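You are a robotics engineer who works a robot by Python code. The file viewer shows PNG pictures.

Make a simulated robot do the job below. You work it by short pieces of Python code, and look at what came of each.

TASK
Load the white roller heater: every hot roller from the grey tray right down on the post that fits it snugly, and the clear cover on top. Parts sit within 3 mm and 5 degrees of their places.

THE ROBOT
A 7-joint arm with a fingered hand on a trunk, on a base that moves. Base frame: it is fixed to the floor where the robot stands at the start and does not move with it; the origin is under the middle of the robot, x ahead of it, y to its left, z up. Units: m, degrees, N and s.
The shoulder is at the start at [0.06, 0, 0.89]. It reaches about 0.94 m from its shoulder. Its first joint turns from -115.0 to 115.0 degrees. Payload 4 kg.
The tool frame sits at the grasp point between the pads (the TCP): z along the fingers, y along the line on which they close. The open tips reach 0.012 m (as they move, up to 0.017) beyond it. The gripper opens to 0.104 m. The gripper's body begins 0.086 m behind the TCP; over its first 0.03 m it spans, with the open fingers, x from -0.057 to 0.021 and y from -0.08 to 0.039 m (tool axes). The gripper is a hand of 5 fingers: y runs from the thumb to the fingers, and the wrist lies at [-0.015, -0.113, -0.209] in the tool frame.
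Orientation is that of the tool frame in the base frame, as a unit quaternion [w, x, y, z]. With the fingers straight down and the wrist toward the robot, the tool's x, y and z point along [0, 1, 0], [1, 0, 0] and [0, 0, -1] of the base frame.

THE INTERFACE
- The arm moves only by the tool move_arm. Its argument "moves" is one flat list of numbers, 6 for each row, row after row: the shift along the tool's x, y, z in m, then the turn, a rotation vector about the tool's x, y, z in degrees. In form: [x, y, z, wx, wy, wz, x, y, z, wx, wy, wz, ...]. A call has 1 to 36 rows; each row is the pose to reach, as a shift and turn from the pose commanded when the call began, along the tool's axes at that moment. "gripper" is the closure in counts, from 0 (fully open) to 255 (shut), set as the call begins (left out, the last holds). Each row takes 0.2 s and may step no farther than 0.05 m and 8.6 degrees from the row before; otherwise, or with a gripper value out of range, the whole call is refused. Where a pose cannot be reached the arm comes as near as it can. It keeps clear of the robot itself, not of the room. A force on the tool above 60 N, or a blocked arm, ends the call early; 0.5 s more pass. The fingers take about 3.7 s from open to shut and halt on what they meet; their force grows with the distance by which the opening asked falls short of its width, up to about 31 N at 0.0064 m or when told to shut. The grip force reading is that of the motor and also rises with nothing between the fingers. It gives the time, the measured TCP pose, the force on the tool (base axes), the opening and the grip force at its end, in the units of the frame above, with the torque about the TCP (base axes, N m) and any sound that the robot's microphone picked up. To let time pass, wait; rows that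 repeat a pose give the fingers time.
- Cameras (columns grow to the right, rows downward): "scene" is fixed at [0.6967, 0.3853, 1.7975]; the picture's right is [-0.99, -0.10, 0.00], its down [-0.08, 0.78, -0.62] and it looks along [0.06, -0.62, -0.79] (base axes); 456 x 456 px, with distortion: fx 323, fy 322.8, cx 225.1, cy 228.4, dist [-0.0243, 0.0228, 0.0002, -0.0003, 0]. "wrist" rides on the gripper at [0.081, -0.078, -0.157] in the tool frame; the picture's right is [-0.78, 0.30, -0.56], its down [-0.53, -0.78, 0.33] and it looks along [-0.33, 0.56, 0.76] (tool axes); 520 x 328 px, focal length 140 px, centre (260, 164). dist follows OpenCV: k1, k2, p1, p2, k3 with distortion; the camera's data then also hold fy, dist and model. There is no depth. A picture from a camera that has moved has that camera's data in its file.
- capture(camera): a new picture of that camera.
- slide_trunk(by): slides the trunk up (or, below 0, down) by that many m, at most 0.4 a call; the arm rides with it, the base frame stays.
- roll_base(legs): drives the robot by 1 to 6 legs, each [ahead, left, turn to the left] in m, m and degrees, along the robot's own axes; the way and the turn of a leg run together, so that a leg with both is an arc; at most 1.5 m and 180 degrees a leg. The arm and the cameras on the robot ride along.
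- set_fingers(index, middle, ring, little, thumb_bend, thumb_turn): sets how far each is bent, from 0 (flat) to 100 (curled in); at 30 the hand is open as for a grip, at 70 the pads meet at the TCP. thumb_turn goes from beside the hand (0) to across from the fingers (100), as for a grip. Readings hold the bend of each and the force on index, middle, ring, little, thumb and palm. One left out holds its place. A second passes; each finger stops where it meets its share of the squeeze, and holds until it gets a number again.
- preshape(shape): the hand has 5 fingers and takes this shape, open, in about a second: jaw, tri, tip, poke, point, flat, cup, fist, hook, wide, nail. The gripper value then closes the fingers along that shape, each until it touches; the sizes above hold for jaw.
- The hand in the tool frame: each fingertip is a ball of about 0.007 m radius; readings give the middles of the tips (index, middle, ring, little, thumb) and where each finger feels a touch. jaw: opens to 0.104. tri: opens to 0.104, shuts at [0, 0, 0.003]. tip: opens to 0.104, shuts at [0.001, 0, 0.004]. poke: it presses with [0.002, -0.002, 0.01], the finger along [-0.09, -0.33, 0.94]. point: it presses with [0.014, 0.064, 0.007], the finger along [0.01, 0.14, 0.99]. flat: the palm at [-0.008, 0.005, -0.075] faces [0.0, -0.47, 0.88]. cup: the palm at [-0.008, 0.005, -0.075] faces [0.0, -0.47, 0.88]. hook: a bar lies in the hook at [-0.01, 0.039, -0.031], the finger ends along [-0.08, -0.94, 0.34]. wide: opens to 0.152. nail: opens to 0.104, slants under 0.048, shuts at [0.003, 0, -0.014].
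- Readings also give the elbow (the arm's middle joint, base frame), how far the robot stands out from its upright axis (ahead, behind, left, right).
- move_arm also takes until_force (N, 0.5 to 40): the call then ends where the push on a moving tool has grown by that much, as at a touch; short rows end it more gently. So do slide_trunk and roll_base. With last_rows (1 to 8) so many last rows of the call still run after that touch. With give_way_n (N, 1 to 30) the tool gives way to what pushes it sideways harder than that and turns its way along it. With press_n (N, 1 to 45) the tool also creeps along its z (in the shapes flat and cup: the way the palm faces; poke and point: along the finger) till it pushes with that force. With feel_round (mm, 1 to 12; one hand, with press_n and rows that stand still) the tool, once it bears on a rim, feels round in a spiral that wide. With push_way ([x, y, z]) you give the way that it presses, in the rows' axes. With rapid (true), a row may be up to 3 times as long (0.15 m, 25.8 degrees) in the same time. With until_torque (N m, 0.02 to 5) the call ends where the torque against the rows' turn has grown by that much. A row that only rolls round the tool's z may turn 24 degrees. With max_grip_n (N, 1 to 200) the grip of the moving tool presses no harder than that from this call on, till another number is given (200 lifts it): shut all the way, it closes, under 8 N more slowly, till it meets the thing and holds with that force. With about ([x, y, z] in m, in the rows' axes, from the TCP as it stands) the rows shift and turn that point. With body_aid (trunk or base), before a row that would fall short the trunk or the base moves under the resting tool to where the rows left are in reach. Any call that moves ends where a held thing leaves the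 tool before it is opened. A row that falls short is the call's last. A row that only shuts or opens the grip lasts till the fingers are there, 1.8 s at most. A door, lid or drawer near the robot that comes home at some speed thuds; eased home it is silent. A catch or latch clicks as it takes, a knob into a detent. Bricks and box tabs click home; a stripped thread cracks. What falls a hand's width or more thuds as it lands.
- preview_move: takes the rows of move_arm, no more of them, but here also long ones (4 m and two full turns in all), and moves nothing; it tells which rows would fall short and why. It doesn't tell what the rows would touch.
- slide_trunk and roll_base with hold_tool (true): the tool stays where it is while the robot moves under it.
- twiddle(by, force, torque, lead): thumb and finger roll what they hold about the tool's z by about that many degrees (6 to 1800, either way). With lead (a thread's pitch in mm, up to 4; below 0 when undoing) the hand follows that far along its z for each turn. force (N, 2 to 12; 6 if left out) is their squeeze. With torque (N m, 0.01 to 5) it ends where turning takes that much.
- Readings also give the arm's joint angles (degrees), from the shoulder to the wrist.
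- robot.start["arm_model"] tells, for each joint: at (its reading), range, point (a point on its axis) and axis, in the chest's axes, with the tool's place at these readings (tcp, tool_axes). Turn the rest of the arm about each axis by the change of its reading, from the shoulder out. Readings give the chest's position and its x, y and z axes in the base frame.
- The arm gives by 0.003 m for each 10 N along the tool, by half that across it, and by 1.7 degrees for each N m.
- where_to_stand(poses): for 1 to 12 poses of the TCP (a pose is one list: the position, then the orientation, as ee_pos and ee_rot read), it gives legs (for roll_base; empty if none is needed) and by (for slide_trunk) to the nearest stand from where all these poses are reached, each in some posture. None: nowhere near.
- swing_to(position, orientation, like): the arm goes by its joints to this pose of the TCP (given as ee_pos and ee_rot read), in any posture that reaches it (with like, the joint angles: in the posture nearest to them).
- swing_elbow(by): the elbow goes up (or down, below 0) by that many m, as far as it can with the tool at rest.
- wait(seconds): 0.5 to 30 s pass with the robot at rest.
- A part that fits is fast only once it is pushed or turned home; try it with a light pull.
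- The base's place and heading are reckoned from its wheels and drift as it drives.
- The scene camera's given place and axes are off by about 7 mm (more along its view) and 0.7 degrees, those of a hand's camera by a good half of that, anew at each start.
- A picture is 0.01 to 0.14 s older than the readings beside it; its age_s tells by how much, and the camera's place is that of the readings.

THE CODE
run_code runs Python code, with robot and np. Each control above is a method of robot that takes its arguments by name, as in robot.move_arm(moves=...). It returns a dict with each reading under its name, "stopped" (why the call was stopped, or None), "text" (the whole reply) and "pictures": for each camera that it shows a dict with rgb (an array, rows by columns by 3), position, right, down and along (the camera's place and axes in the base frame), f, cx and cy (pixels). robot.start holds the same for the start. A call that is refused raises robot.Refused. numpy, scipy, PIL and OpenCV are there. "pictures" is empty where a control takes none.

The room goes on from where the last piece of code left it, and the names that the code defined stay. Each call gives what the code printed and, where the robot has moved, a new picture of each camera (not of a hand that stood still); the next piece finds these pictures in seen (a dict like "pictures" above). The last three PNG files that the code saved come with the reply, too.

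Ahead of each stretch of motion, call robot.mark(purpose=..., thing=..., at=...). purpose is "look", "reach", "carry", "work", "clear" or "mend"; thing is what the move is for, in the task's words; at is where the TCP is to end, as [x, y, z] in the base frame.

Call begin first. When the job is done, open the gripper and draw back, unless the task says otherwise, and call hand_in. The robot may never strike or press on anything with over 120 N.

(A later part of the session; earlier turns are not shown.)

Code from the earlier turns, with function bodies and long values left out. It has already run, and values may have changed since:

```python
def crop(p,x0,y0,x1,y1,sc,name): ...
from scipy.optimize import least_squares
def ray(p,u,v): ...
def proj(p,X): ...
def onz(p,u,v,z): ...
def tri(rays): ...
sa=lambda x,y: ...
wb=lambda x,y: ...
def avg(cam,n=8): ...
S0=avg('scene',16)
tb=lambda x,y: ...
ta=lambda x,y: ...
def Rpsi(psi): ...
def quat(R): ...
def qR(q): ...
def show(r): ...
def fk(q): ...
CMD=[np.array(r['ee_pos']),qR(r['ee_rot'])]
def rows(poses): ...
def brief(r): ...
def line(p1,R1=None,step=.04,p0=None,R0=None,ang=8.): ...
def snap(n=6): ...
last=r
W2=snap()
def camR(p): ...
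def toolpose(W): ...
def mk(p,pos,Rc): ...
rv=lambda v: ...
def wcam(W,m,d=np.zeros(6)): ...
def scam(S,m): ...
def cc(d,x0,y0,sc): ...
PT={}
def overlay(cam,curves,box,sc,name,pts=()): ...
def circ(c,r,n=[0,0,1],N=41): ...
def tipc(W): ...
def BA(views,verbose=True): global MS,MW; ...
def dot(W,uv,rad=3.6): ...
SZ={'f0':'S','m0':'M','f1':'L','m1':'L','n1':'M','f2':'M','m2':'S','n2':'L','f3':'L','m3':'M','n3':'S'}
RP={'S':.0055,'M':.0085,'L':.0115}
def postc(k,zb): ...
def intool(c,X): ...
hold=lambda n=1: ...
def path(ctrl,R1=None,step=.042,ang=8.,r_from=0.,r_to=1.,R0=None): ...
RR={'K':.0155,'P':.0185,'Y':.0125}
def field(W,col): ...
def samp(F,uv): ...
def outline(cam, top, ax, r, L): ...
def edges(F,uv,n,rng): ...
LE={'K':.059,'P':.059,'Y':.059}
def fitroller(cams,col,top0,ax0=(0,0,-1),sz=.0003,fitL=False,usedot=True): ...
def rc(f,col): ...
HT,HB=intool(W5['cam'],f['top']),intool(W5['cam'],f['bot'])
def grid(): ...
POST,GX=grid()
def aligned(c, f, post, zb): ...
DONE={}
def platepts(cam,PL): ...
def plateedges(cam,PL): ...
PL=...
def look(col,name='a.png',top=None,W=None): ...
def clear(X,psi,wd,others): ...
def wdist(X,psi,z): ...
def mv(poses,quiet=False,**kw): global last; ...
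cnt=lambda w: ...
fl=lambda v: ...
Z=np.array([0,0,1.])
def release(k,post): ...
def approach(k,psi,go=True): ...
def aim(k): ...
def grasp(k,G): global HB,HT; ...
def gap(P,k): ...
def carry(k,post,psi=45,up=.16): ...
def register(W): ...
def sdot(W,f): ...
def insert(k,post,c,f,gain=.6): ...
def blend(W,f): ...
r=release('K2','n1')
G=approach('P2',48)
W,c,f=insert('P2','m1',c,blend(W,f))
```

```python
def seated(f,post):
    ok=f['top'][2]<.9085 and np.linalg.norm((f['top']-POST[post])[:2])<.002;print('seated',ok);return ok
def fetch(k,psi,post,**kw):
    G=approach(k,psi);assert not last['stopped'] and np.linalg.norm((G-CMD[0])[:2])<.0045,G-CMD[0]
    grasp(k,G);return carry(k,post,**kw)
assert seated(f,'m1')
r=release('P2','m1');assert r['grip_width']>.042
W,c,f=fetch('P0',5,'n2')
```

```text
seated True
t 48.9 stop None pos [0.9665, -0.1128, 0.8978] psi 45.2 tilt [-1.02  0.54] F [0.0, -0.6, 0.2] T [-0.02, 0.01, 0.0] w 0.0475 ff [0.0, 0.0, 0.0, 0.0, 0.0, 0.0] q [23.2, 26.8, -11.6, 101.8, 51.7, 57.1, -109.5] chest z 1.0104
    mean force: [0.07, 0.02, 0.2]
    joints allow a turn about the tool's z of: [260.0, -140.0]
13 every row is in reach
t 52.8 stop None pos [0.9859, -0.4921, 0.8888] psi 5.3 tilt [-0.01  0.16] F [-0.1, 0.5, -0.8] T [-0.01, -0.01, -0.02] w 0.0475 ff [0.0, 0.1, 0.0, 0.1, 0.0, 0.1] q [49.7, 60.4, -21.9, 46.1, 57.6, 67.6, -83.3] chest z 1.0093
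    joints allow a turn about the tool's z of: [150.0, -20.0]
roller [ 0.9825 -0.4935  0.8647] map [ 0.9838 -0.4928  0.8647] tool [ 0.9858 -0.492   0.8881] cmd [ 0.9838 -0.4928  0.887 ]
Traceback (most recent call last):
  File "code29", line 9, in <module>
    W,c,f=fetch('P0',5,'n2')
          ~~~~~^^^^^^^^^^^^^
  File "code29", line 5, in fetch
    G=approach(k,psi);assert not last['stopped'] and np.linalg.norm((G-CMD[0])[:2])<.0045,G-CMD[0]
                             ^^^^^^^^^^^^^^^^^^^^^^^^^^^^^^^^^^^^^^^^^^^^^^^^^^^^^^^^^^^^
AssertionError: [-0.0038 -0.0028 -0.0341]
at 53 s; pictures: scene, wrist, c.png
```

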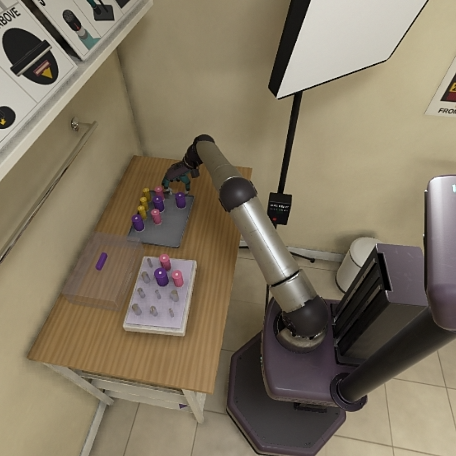

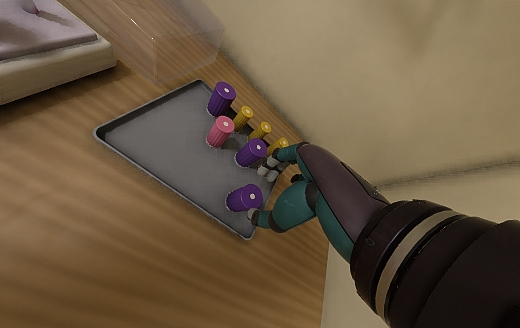

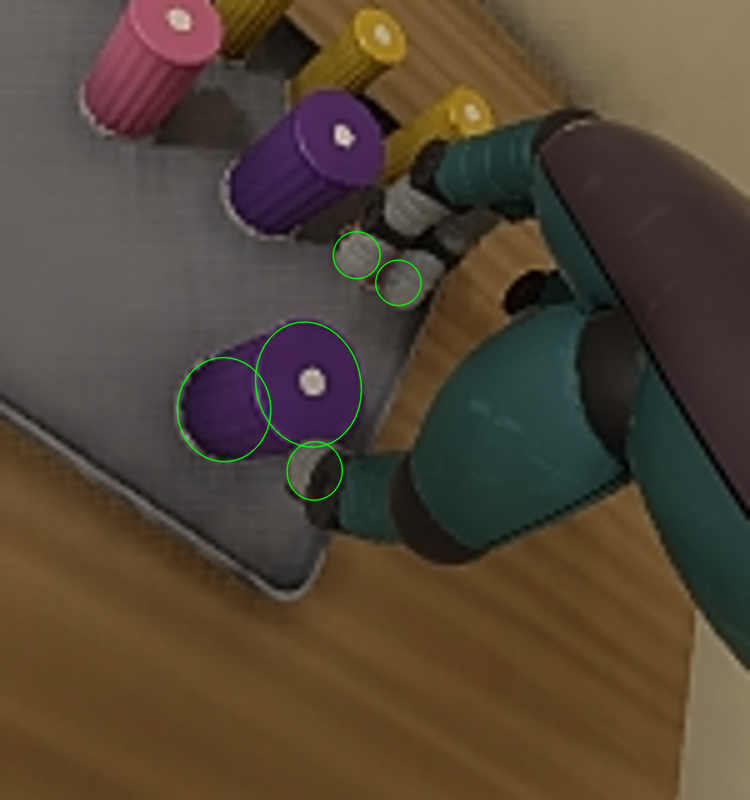

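```python
def aim(k):
    W=snap();W['cam']=c=wcam(W,MW);uv=dot(W,proj(c,PT[k])[0],4);X=onz(c,*uv,PT[k][2]);W['obs']={k:uv}
    print('roller',X,'map',PT[k],'tool',c['tool'][0],'cmd',CMD[0]);CMD[0]=c['tool'][0].copy()
    overlay(c,tipc(W)+[circ(X-.001*Z,RR[k[0]]),circ(X-.061*Z,RR[k[0]])],(190,120,340,280),5,'c.png')
    assert np.linalg.norm(X-PT[k])<.004
    return np.r_[X[:2],.854]-c['tool'][1]@[.0010,.0004,0]
def grasp(k,G):
    global HT,HB
    a=np.r_[(CMD[0]+.8*(G-CMD[0]))[:2],CMD[0][2]-.007]
    mv([(a,CMD[1])]+line(G,step=.015,p0=a),quiet=True);assert not last['stopped'] and max(last['finger forces'])<1,last['text']
    r=mv(hold(1),gripper=255,max_grip_n=12)
    W=snap();W['cam']=c=wcam(W,MW);f=fitroller([c],k[0],np.r_[(c['tool'][0]+c['tool'][1]@[.0015,.0013,0])[:2],.8632])
    HT,HB=intool(c,f['top']),intool(c,f['bot']);print('held',HT,HB,'rms %.2f'%f['rms'])
    overlay(c,rc(f,k[0]),(190,120,340,280),5,'c.png',f['E'][0][0][f['E'][0][2]>0])
    ff=r['finger forces'];assert min(ff[0],ff[1])>1.5 and ff[4]>5 and np.linalg.norm(HB[:2])<.007
def fetch(k,psi,post,**kw):
    G=approach(k,psi);assert not last['stopped'] and np.linalg.norm((G-CMD[0])[:2])<.007,G-CMD[0]
    grasp(k,G);return carry(k,post,**kw)
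G=aim('P0');grasp('P0',G);W,c,f=carry('P0','n2')
```

```text
roller [ 0.9825 -0.4935  0.8647] map [ 0.9838 -0.4928  0.8647] tool [ 0.9858 -0.492   0.8881] cmd [ 0.9838 -0.4928  0.887 ]
t 55.6 stop None pos [0.9815, -0.495, 0.8529] psi 5.3 tilt [-0.01  0.16] F [-0.1, -0.2, -0.1] T [0.01, -0.01, 0.0] w 0.0309 ff [5.3, 3.5, 0.1, 0.0, 8.6, 0.1] q [50.4, 62.7, -20.5, 47.6, 58.3, 64.8, -86.3] chest z 1.0093
    mean force: [0.17, 0.04, 0.06]
    touch: [[0.0083, 0.0169, 0.0039], [-0.0057, 0.0161, 0.0041], -, -, [0.0015, -0.0195, 0.0031]]
    joints allow a turn about the tool's z of: [150.0, -20.0]
held [ 0.0008  0.0001 -0.0098] [-0.0006  0.001   0.0502] rms 0.09
15 every row is in reach gap 0.009026160951333462
t 59.9 stop None pos [0.9105, -0.058, 0.9514] psi 45.2 tilt [0. 0.] F [0.5, 0.1, -0.1] T [0.0, 0.0, 0.0] w 0.0296 ff [6.3, 5.8, 0.0, 0.1, 11.1, 0.0] q [20.1, 9.9, -10.5, 113.8, 47.0, 56.2, -102.5] chest z 1.0111
    touch: [[0.0072, 0.0172, 0.0043], [-0.0071, 0.0164, 0.0031], -, -, [-0.0004, -0.019, 0.0025]]
    joints allow a turn about the tool's z of: [40.0, -160.0]
reg [-0.0008 -0.0008 -0.0001] [35.  3.  1. 36.]
tool [ 0.9094 -0.058   0.9513] in hand [ 0.0008  0.0001 -0.0098] [-0.0015  0.0004  0.0501] top [ 0.909  -0.0573  0.9612] bot [ 0.9107 -0.0588  0.9012] lean [ 1.7 -1.4] dr 0.0006 rms 0.07
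post [ 0.9117 -0.0559  0.8939]
at 60 s; pictures: scene, wrist, c.png, a.png
```

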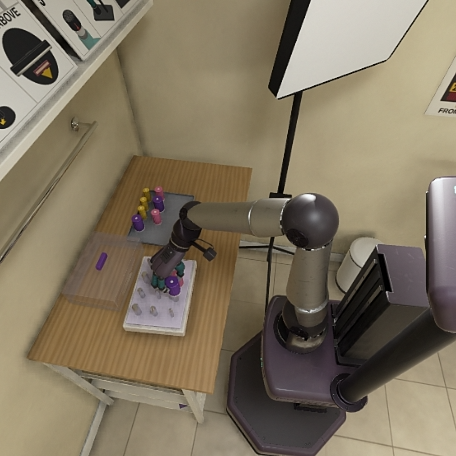

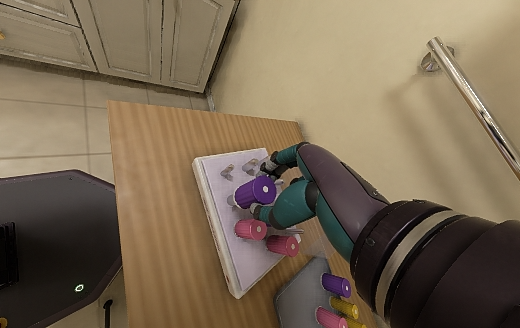

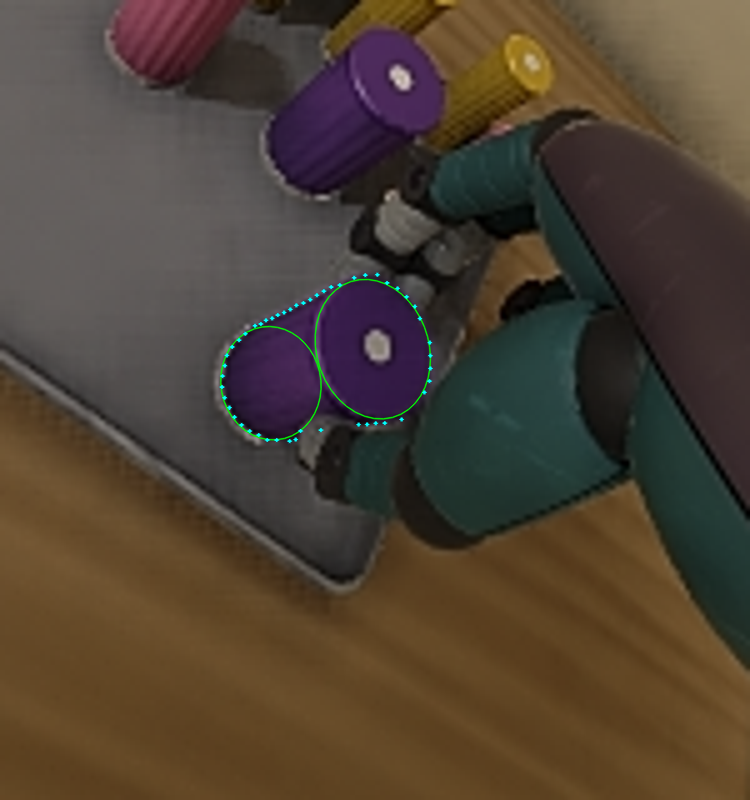

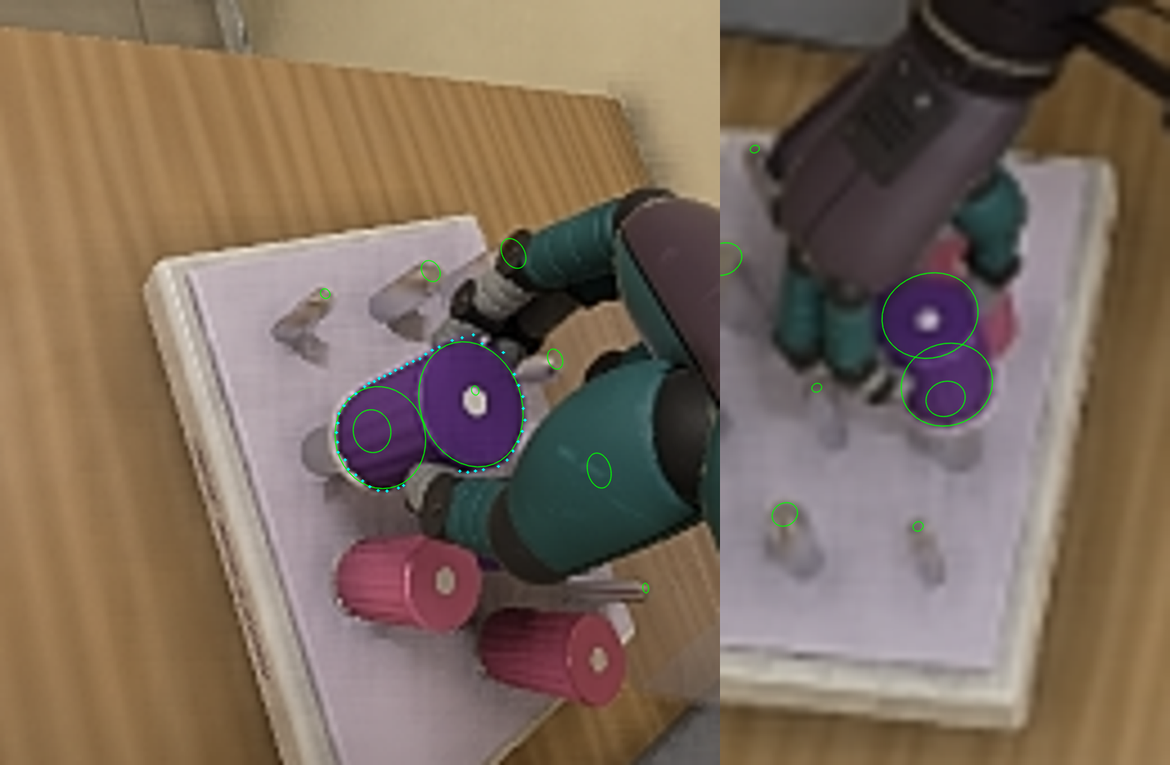

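```python
def dotcheck(W,ks):
    for q in ks:
        X=np.r_[POST[q][:2],.907];print(q,onz(W['cam'],*dot(W,proj(W['cam'],X)[0],4),.907)-X)
dotcheck(W,['n1','m0'])
def blend(W,f):
    d=sdot(W,f)-[-.0005,.0012,0];print('scene diff',d);g=dict(f)
    assert np.linalg.norm(d)<.0025
    g['bot']=f['bot']+.3*d
    return g
W,c,f=insert('P0','n2',c,blend(W,f));seated(f,'n2')
```

```text
n1 [ 0.0007 -0.0012  0.    ]
m0 [ 0.0004 -0.0019  0.    ]
scene diff [0.0004 0.0017 0.    ]
t 63.3 stop stopped in row 13: the force on the tool changed by as much as was asked; the commanded pose now lies on the row's line, as far along as the tool got pos [0.9128, -0.0565, 0.8975] psi 45.2 tilt [-1.25  0.89] F [0.9, -0.3, 0.5] T [0.03, -0.04, 0.01] w 0.0302 ff [6.8, 5.9, 0.1, 0.0, 11.1, 0.0] q [21.6, 17.0, -9.1, 116.1, 52.6, 51.5, -110.5] chest z 1.0111
    touch: [[0.0079, 0.0172, 0.004], [-0.0062, 0.016, 0.0037], -, -, [0.0, -0.0186, 0.0025]]
    joints allow a turn about the tool's z of: [50.0, -160.0]
    stopped in row 13: the force on the tool changed by as much as was asked; the commanded pose now lies on the row's line, as far along as the tool got
reg [-0.001  -0.0015 -0.0002] [34.  6.  0. 36.]
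tool [ 0.9117 -0.0578  0.897 ] in hand [ 0.0007  0.     -0.0098] [-0.0021  0.0007  0.0501] top [ 0.9114 -0.0574  0.9068] bot [ 0.9127 -0.058   0.8468] lean [ 1.2 -0.6] dr 0.0007 rms 0.10
seated True
at 63 s; pictures: scene, wrist, b.png
```

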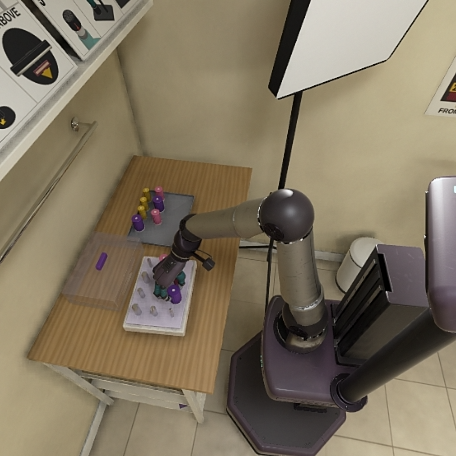

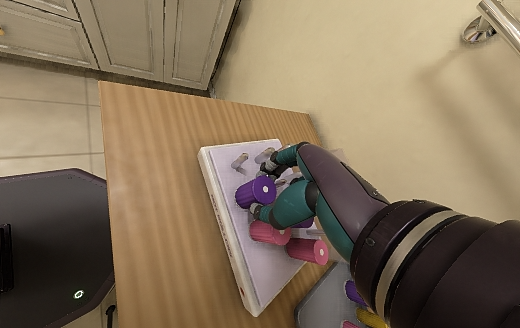

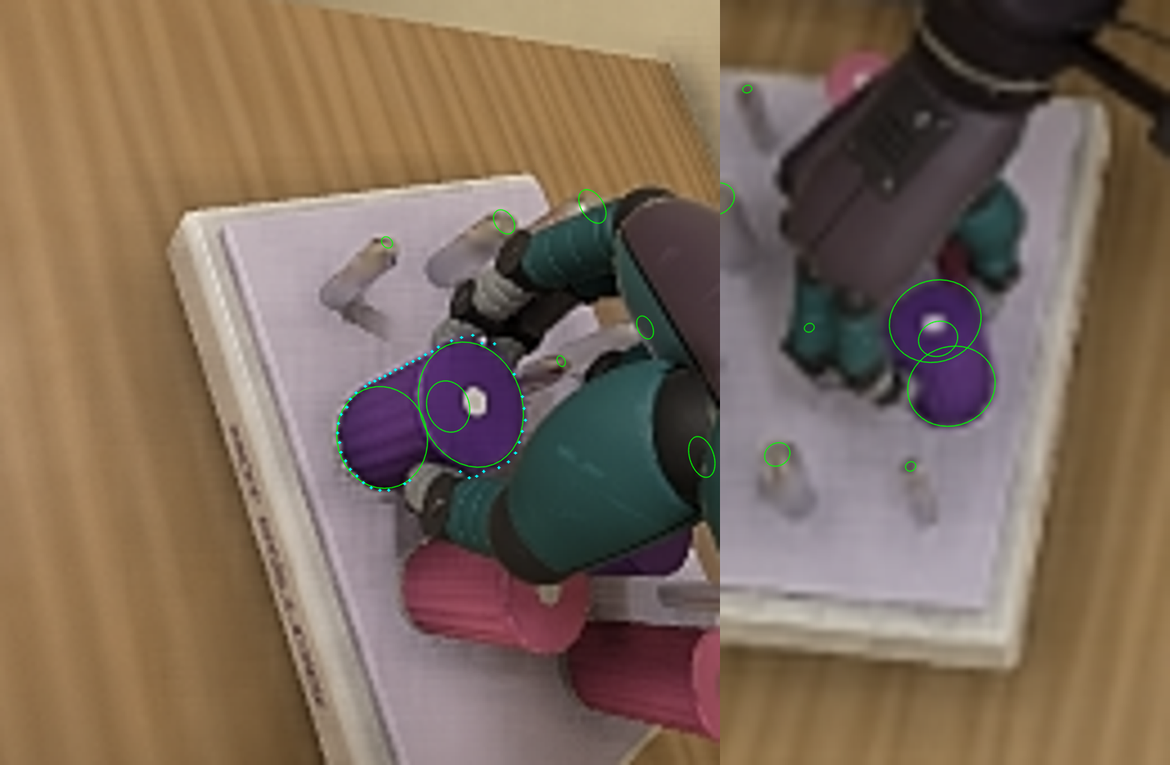

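```python
def seendots(c,rad=4):
    o={}
    for q in DONE:
        X=np.r_[POST[q][:2],.907];u0=proj(c,X)[0]
        if not(8<u0[0]<512 and 8<u0[1]<320):continue
        u=np.array(dot(c,u0,rad));ring=proj(c,circ(X,.007,N=13))+u-u0;g=c['flt'][...,2]
        col=DONE[q][0];F=c['flt'];chroma={'K':F[...,0]-F[...,1],'P':F[...,2]-F[...,1],'Y':F[...,0]-F[...,2]}[col]
        if np.linalg.norm(u-u0)<2.5 and samp(g,u[None])[0]>samp(g,ring).mean()+25 and samp(chroma,ring).min()>20:o[q]=(X,u)
    return o
def register(W):
    d=np.zeros(6);c=wcam(W,MW,d);e,n,w=plateedges(c,PL);w[36:]=0;D=seendots(c)
    def res(d):
        c=wcam(W,MW,d);return np.concatenate([d[:3]/[.0006,.0006,.0003],d[3:]/.0007,((platepts(c,PL)[0]-e)*n).sum(1)*w/3]+[(proj(c,X)[0]-u)/.5 for X,u in D.values()])
    d=least_squares(res,d,x_scale=.001).x
    W['d']=d;W['cam']=wcam(W,MW,d);print('reg',d[:3],list(D));return W['cam']
r=release('P0','n2');assert r['grip_width']>.042
W,c,f=fetch('Y2',4,'f0')
```

```text
t 64.8 stop None pos [0.9121, -0.055, 0.897] psi 45.3 tilt [-1.14  0.84] F [-0.1, -0.2, 0.3] T [0.01, 0.01, 0.0] w 0.0465 ff [0.0, 0.1, 0.1, 0.0, 0.1, 0.1] q [21.5, 16.9, -9.0, 116.4, 52.7, 51.3, -110.6] chest z 1.0111
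    mean force: [0.84, -0.18, 0.19]
    joints allow a turn about the tool's z of: [50.0, -160.0]
14 every row is in reach
t 69.0 stop None pos [1.1203, -0.4098, 0.8872] psi 4.3 tilt [0.08 0.08] F [-0.1, -0.7, -0.3] T [-0.02, -0.03, -0.02] w 0.0351 ff [0.1, 0.1, 0.0, 0.0, 0.0, 0.1] q [38.2, 64.7, -19.3, 37.3, 51.9, 60.6, -66.1] chest z 1.011
    joints allow a turn about the tool's z of: [110.0, -10.0]
roller [ 1.1193 -0.4109  0.8647] map [ 1.1207 -0.4102  0.8647] tool [ 1.1204 -0.4097  0.8866] cmd [ 1.1207 -0.4102  0.887 ]
t 72.1 stop None pos [1.121, -0.4137, 0.8552] psi 4.3 tilt [0.08 0.08] F [0.2, 0.4, 0.2] T [-0.02, 0.02, 0.01] w 0.0166 ff [5.3, 2.6, 0.0, 0.0, 7.3, 0.1] q [38.7, 66.9, -18.0, 38.4, 52.4, 58.0, -68.6] chest z 1.011
    mean force: [-0.02, -0.14, 0.04]
    touch: [[0.0079, 0.0099, 0.0036], [-0.0039, 0.0083, 0.0024], -, -, [0.0011, -0.0131, 0.0028]]
    joints allow a turn about the tool's z of: [110.0, -20.0]
held [ 0.0018  0.     -0.0082] [ 0.0014 -0.0015  0.0518] rms 0.08
12 every row is in reach gap 0.010554677204348994
t 75.8 stop None pos [1.0216, -0.1686, 0.9562] psi 45.0 tilt [0.09 0.21] F [-0.1, 0.6, -0.2] T [0.01, 0.0, 0.03] w 0.0147 ff [6.5, 2.5, 0.0, 0.1, 7.7, 0.0] q [26.0, 31.9, -12.1, 82.8, 47.6, 67.7, -100.6] chest z 1.0119
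    touch: [[0.0079, 0.0104, 0.0041], [-0.0035, 0.0078, 0.0028], -, -, [0.0014, -0.0124, 0.0032]]
    joints allow a turn about the tool's z of: [210.0, -80.0]
reg [-0.0014  0.0012  0.    ] ['m0', 'n1', 'm1', 'n2']
tool [ 1.0199 -0.1666  0.9569] in hand [ 0.0036  0.0001 -0.0082] [ 0.0012 -0.0012  0.0517] top [ 1.0175 -0.164   0.9652] bot [ 1.0183 -0.1665  0.9052] lean [ 0.8 -2.3] dr -0.0003 rms 0.09
post [ 1.0206 -0.1667  0.8938]
at 76 s; pictures: scene, wrist, c.png, a.png
```

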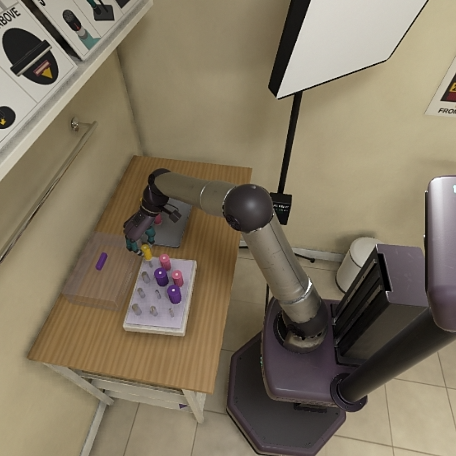

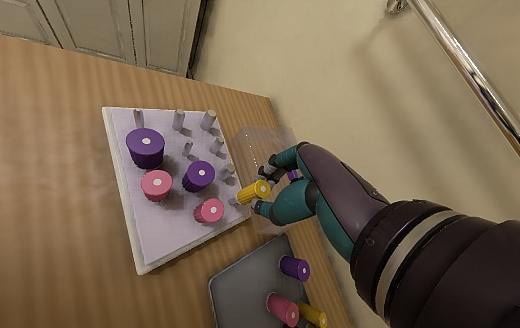

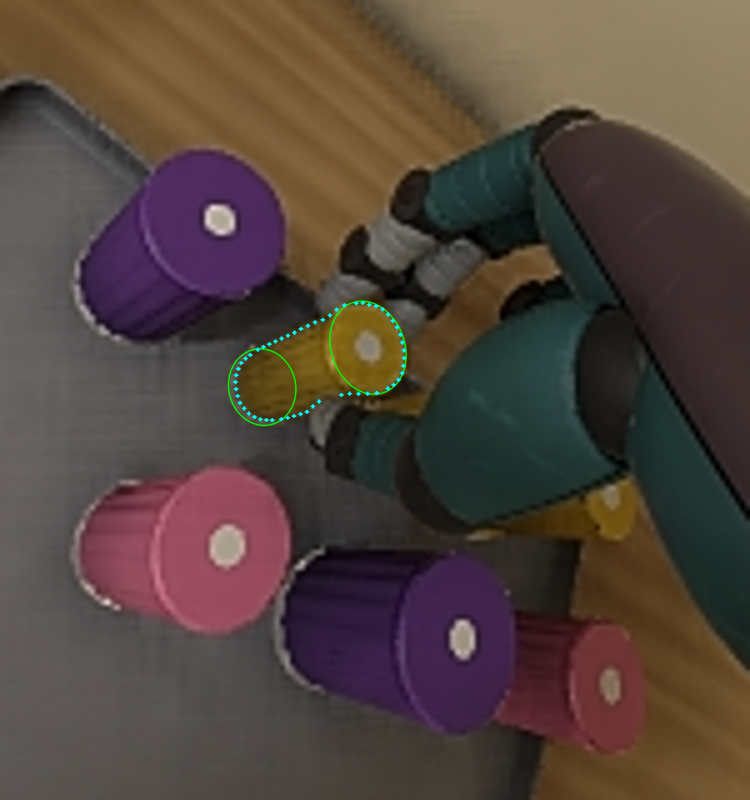

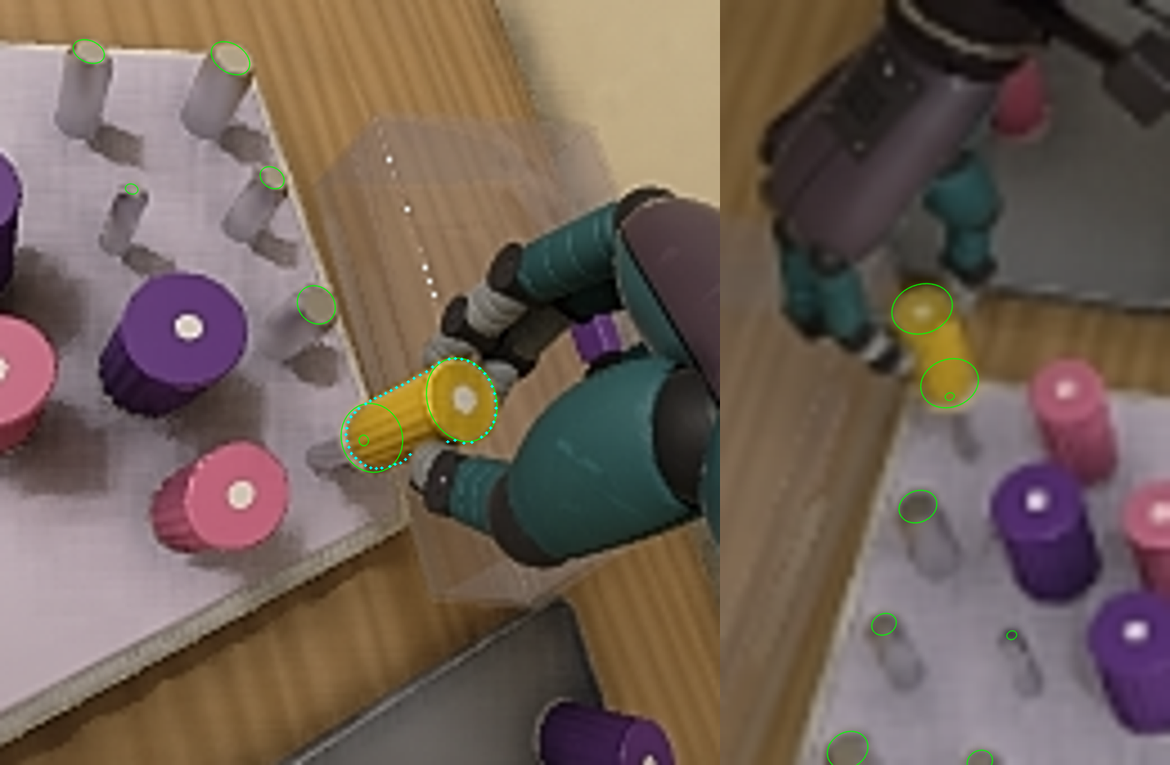

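```python
SC=scam(S0,MS)
print('top near-left',tri([ray(W2['cam'],75+1131/8,40+207/8),ray(c,160+378/4.5,100+118/4.5),ray(SC,*sa(383,790))]))
print('top far-left',tri([ray(W2['cam'],80+892/5,30+186/5),ray(c,160+593/4.5,100+125/4.5),ray(SC,*sa(66,742))]))
print('bottom near-right',tri([ray(W2['cam'],80+865/5,30+640/5),ray(c,160+433/4.5,100+598/4.5),ray(SC,*sa(567,483))]))
print(sdot(W,f))
overlay(c,[circ(POST[k],RP[SZ[k]]-.0042) for k in SZ if k not in DONE]+[circ(np.r_[POST[k][:2],.8455],RP[SZ[k]]-.001) for k in SZ if k not in DONE],(190,150,290,240),11,'a.png')
```

```text
top near-left (array([ 1.0965, -0.0149,  0.8762]), [0.0023, 0.0017, 0.0027])
top far-left (array([ 1.2708, -0.0233,  0.8763]), [0.0008, 0.0028, 0.0022])
bottom near-right (array([ 1.0797, -0.2593,  0.8015]), [0.0017, 0.0006, 0.0012])
[-0.0009  0.0023  0.    ]
at 76 s; pictures: a.png
```

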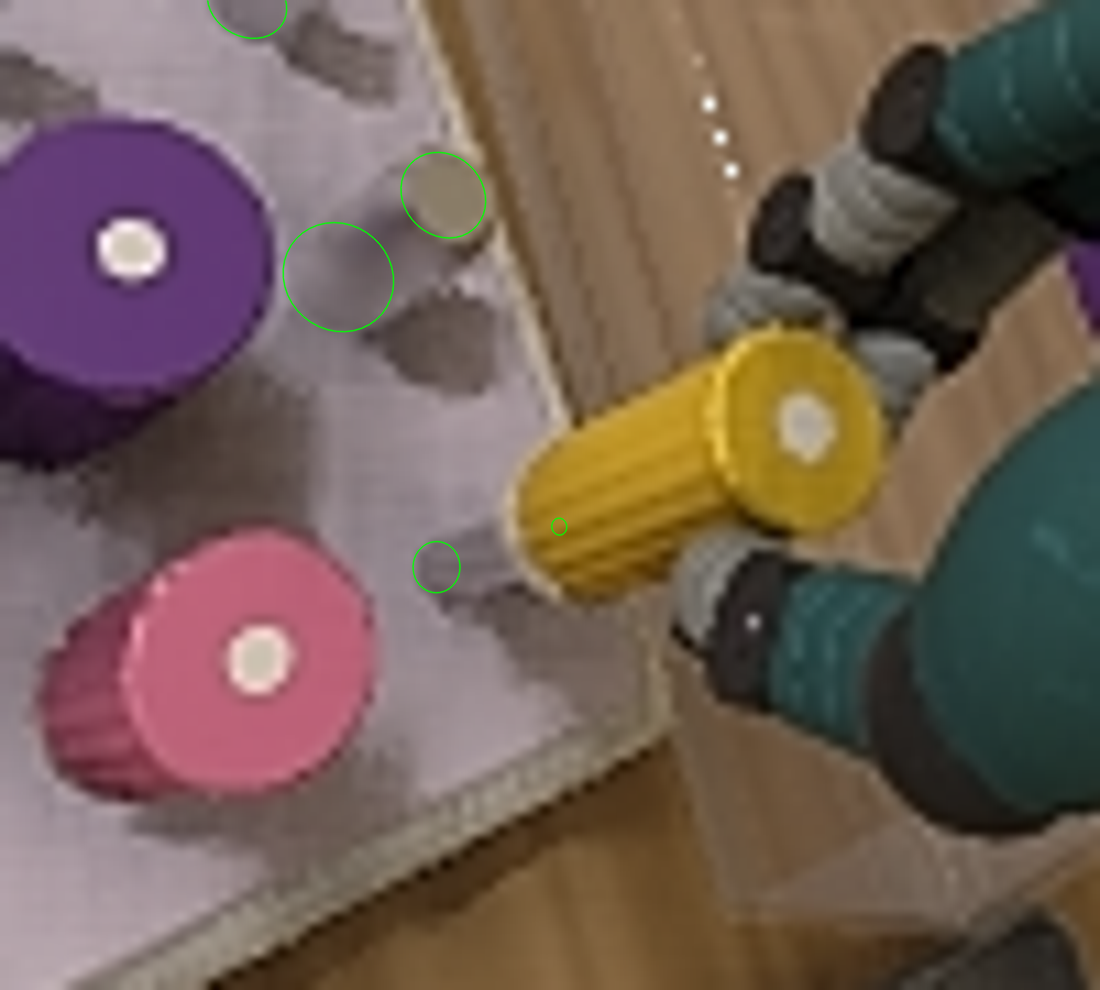

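```python
W,c,f=insert('Y2','f0',c,f);seated(f,'f0')
```

```text
t 79.2 stop stopped in row 13: the force on the tool changed by as much as was asked; the commanded pose now lies on the row's line, as far along as the tool got pos [1.0239, -0.1701, 0.899] psi 44.8 tilt [-0.6   1.24] F [-0.4, 1.0, 0.4] T [0.0, 0.01, 0.03] w 0.016 ff [7.9, 1.9, 0.1, 0.1, 8.9, 0.0] q [26.8, 37.6, -11.5, 84.1, 50.7, 64.0, -105.6] chest z 1.0093
    touch: [[0.009, 0.011, 0.0037], [-0.0043, 0.0077, 0.0038], -, -, [0.0012, -0.0119, 0.0037]]
    joints allow a turn about the tool's z of: [230.0, -110.0]
    stopped in row 13: the force on the tool changed by as much as was asked; the commanded pose now lies on the row's line, as far along as the tool got
reg [-0.     -0.0001 -0.    ] ['m0', 'n1', 'm1', 'n2']
tool [ 1.0242 -0.1696  0.8991] in hand [ 0.0032  0.0001 -0.0082] [ 0.0011 -0.0006  0.0518] top [ 1.0221 -0.1675  0.9074] bot [ 1.0225 -0.1681  0.8474] lean [ 0.4 -0.7] dr -0.0002 rms 0.12
seated True
at 79 s; pictures: scene, wrist, b.png
```

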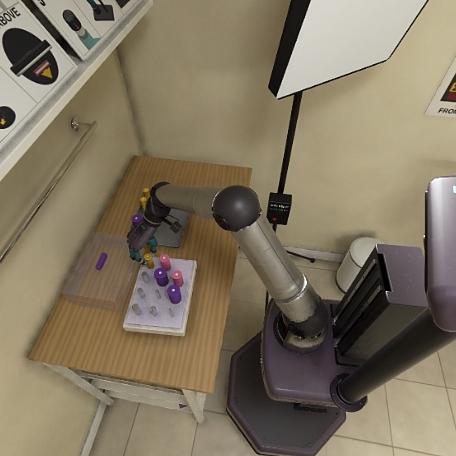

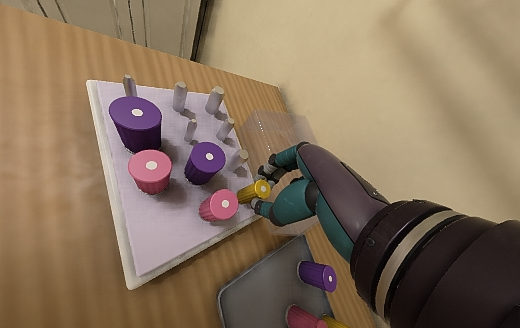

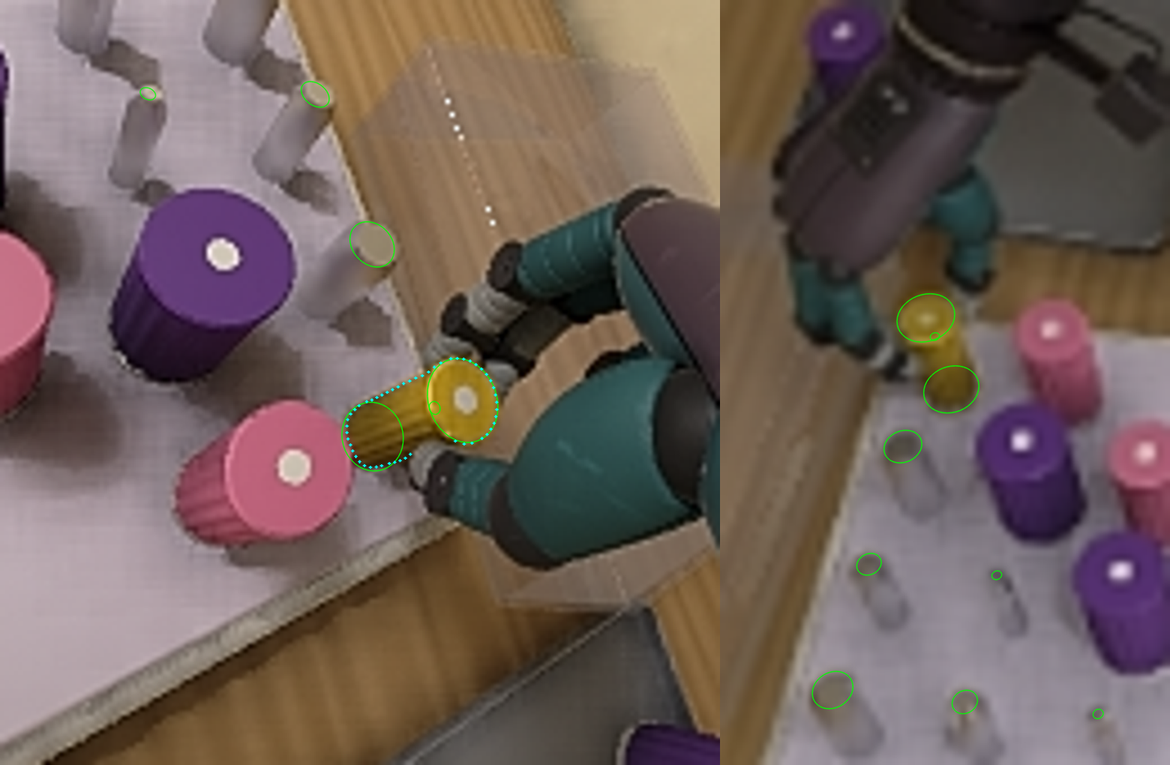

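```python
r=release('Y2','f0');assert r['grip_width']>.030
W,c,f=fetch('P3',15,'f1')
```

```text
t 80.8 stop None pos [1.024, -0.1703, 0.8994] psi 44.8 tilt [-0.49  1.2 ] F [-0.1, -0.1, 0.4] T [0.0, -0.02, -0.02] w 0.0349 ff [0.0, 0.1, 0.0, 0.1, 0.0, 0.0] q [26.8, 37.6, -11.5, 84.1, 50.7, 64.0, -105.6] chest z 1.0094
    mean force: [-0.07, 0.11, -0.07]
    joints allow a turn about the tool's z of: [230.0, -110.0]
9 every row is in reach
t 83.9 stop None pos [1.1247, -0.3617, 0.8898] psi 15.0 tilt [-0.11  0.23] F [-0.5, -0.6, 0.8] T [-0.03, 0.04, -0.01] w 0.0472 ff [0.1, 0.1, 0.0, 0.0, 0.1, 0.0] q [35.3, 61.4, -17.8, 43.0, 52.6, 63.5, -75.2] chest z 1.0107
    joints allow a turn about the tool's z of: [130.0, -20.0]
roller [ 1.1242 -0.3593  0.8647] map [ 1.1242 -0.3585  0.8647] tool [ 1.1244 -0.3608  0.8891] cmd [ 1.1242 -0.3585  0.887 ]
t 86.6 stop None pos [1.1234, -0.3599, 0.8541] psi 15.0 tilt [-0.11  0.23] F [0.0, 0.7, -0.7] T [0.03, -0.06, -0.01] w 0.0308 ff [4.9, 3.6, 0.0, 0.1, 7.6, 0.1] q [35.5, 63.3, -16.3, 45.3, 53.3, 60.1, -78.1] chest z 1.0107
    mean force: [-0.13, -0.01, 0.08]
    touch: [[0.0081, 0.0175, 0.0047], [-0.0068, 0.0169, 0.0026], -, -, [0.0014, -0.0203, 0.0025]]
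    joints allow a turn about the tool's z of: [130.0, -20.0]
held [-0.0004  0.0008 -0.0096] [-0.0017  0.0013  0.0504] rms 0.07
12 every row is in reach gap 0.009273136377164426
t 90.2 stop None pos [1.0178, -0.1085, 0.9533] psi 45.1 tilt [-0.09 -0.21] F [0.5, 0.0, 0.3] T [-0.03, 0.0, 0.0] w 0.0305 ff [5.0, 3.6, 0.1, 0.0, 8.1, 0.1] q [19.8, 27.2, -11.7, 90.3, 47.8, 61.8, -98.2] chest z 1.0108
    touch: [[0.0074, 0.0164, 0.0043], [-0.0074, 0.016, 0.0039], -, -, [0.0008, -0.0202, 0.0035]]
    joints allow a turn about the tool's z of: [220.0, -110.0]
reg [-0.0001  0.0001 -0.0001] ['m0', 'n1', 'm1', 'n2', 'f0']
tool [ 1.0174 -0.1077  0.9537] in hand [-0.0006  0.0001 -0.0096] [0.     0.0008 0.0504] top [ 1.0179 -0.108   0.9633] bot [ 1.018  -0.1072  0.9033] lean [0.1 0.7] dr 0.0006 rms 0.10
post [ 1.0199 -0.1106  0.8939]
at 90 s; pictures: scene, wrist, c.png, a.png
```

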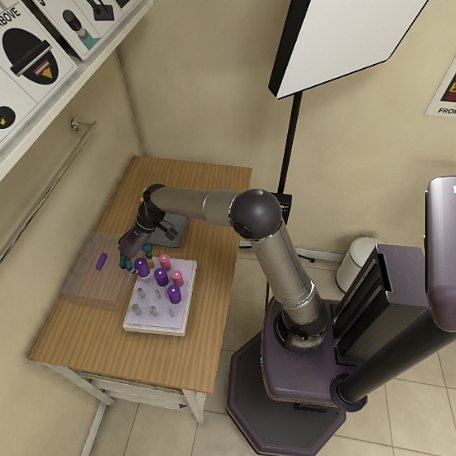

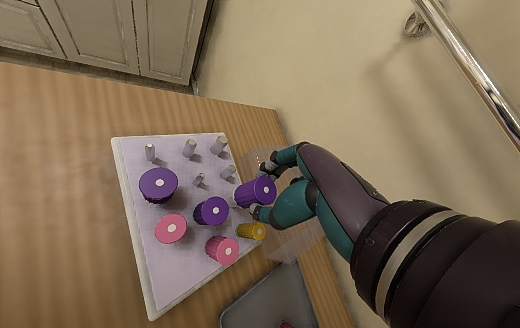

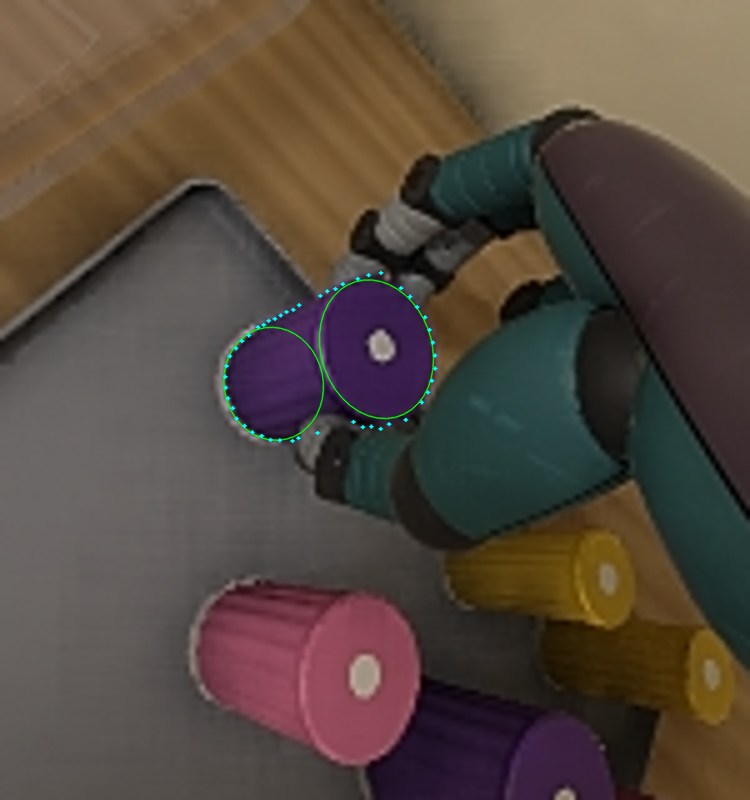

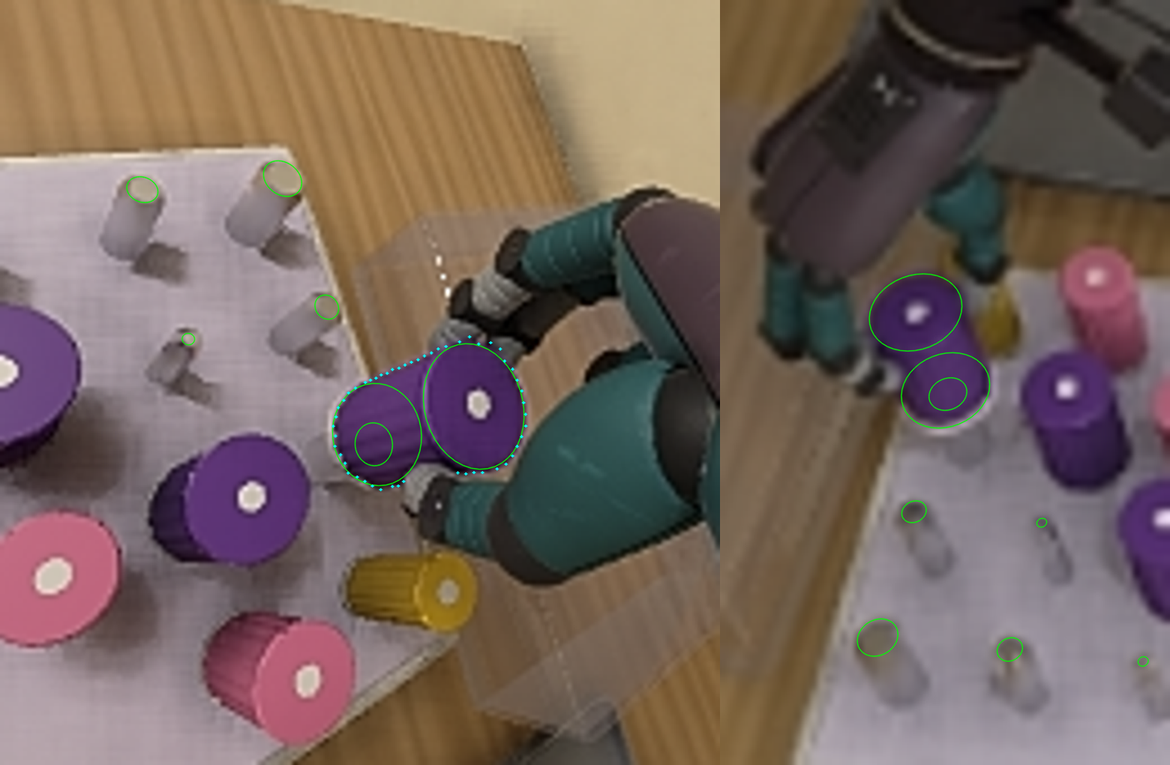

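```python
print(sdot(W,f))
W,c,f=insert('P3','f1',c,f);seated(f,'f1')
for k,a in [('Y1',-33),('Y0',-45),('Y0',-52),('K0',-30)]: print(k,a,end=' ');approach(k,a,go=False)
```

```text
[-0.0009  0.001   0.    ]
t 93.2 stop stopped in row 13: the force on the tool changed by as much as was asked; the commanded pose now lies on the row's line, as far along as the tool got pos [1.0189, -0.112, 0.9048] psi 45.1 tilt [-0.04 -0.11] F [2.7, 1.4, -1.1] T [-0.02, -0.04, -0.02] w 0.0307 ff [7.8, 6.3, 0.1, 0.0, 9.8, 0.1] q [21.8, 31.4, -9.8, 92.8, 50.9, 57.0, -104.2] chest z 1.0107
    touch: [[0.0082, 0.0179, 0.0041], [-0.0089, 0.0172, 0.0042], -, -, [0.0025, -0.0177, 0.0033]]
    joints allow a turn about the tool's z of: [250.0, -130.0]
    stopped in row 13: the force on the tool changed by as much as was asked; the commanded pose now lies on the row's line, as far along as the tool got
reg [ 0.0001  0.0002 -0.0001] ['m0', 'n1', 'm1', 'n2']
tool [ 1.0191 -0.1119  0.9043] in hand [-0.0004  0.0013 -0.0096] [-0.0016  0.0019  0.0504] top [ 1.0203 -0.1111  0.9139] bot [ 1.0216 -0.1117  0.8539] lean [ 1.2 -0.5] dr 0.0006 rms 0.07
seated False
Y1 -33 14 every row is in reach
Y0 -45 16 every row is in reach
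Y0 -52 17 every row is in reach
K0 -30 14 every row is in reach
at 93 s; pictures: scene, wrist, b.png
```

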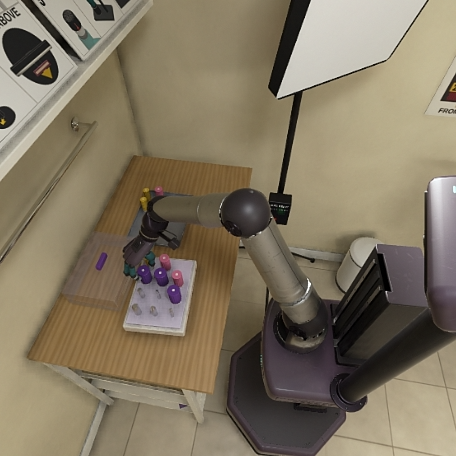

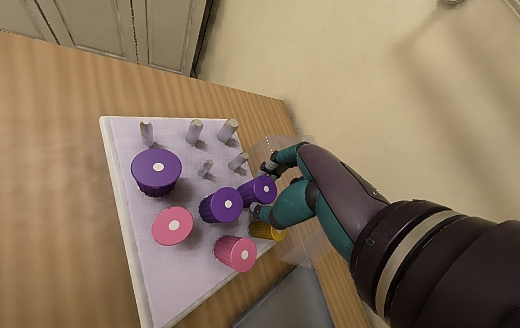

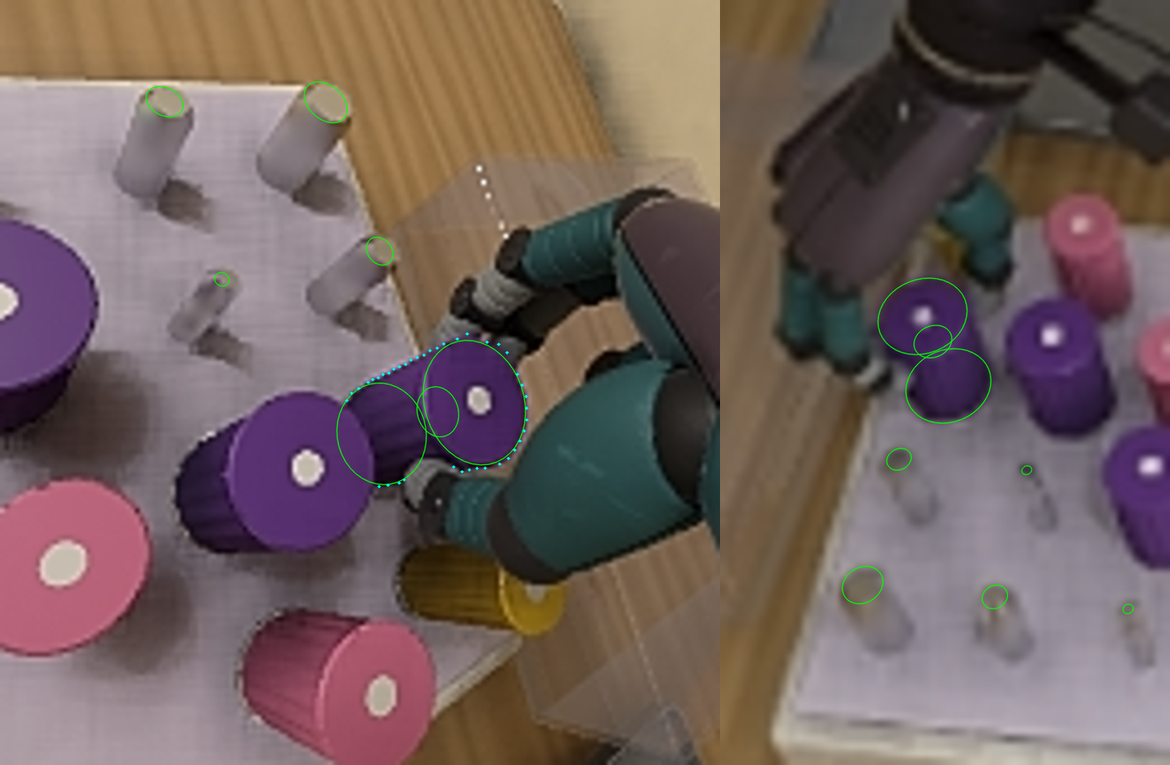

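```python
def finish(k,f):
    F=np.array(last['contact_force']);d=np.r_[np.clip(F[:2]*.00028,-.001,.001),0];pa=CMD[0]+d-.001*Z
    mv([(pa,CMD[1])]+line(pa-(f['top'][2]-.9025)*Z,step=.004,p0=pa),until_force=5)
    return look(k[0],'b.png')
W,c,f=finish('P3',f);seated(f,'f1')
```

```text
t 94.8 stop stopped in row 4: the force on the tool changed by as much as was asked; the commanded pose now lies on the row's line, as far along as the tool got pos [1.0195, -0.1113, 0.8983] psi 45.1 tilt [-0.04 -0.11] F [1.8, 0.9, 1.5] T [0.01, -0.02, 0.03] w 0.0311 ff [7.5, 6.0, 0.0, 0.1, 11.2, 0.1] q [22.0, 32.2, -9.4, 93.0, 51.2, 56.3, -104.9] chest z 1.0107
    touch: [[0.008, 0.0178, 0.0036], [-0.0083, 0.0171, 0.0034], -, -, [0.0011, -0.0189, 0.002]]
    joints allow a turn about the tool's z of: [250.0, -130.0]
    stopped in row 4: the force on the tool changed by as much as was asked; the commanded pose now lies on the row's line, as far along as the tool got
reg [ 0.0001 -0.0001 -0.0002] ['m0', 'n1', 'm1', 'n2']
tool [ 1.0194 -0.1118  0.8972] in hand [-0.0007  0.0013 -0.0096] [-0.0014  0.0019  0.0504] top [ 1.0208 -0.1113  0.9068] bot [ 1.0218 -0.1116  0.8468] lean [ 0.9 -0.2] dr 0.0006 rms 0.01
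seated True
at 95 s; pictures: scene, wrist, b.png
```

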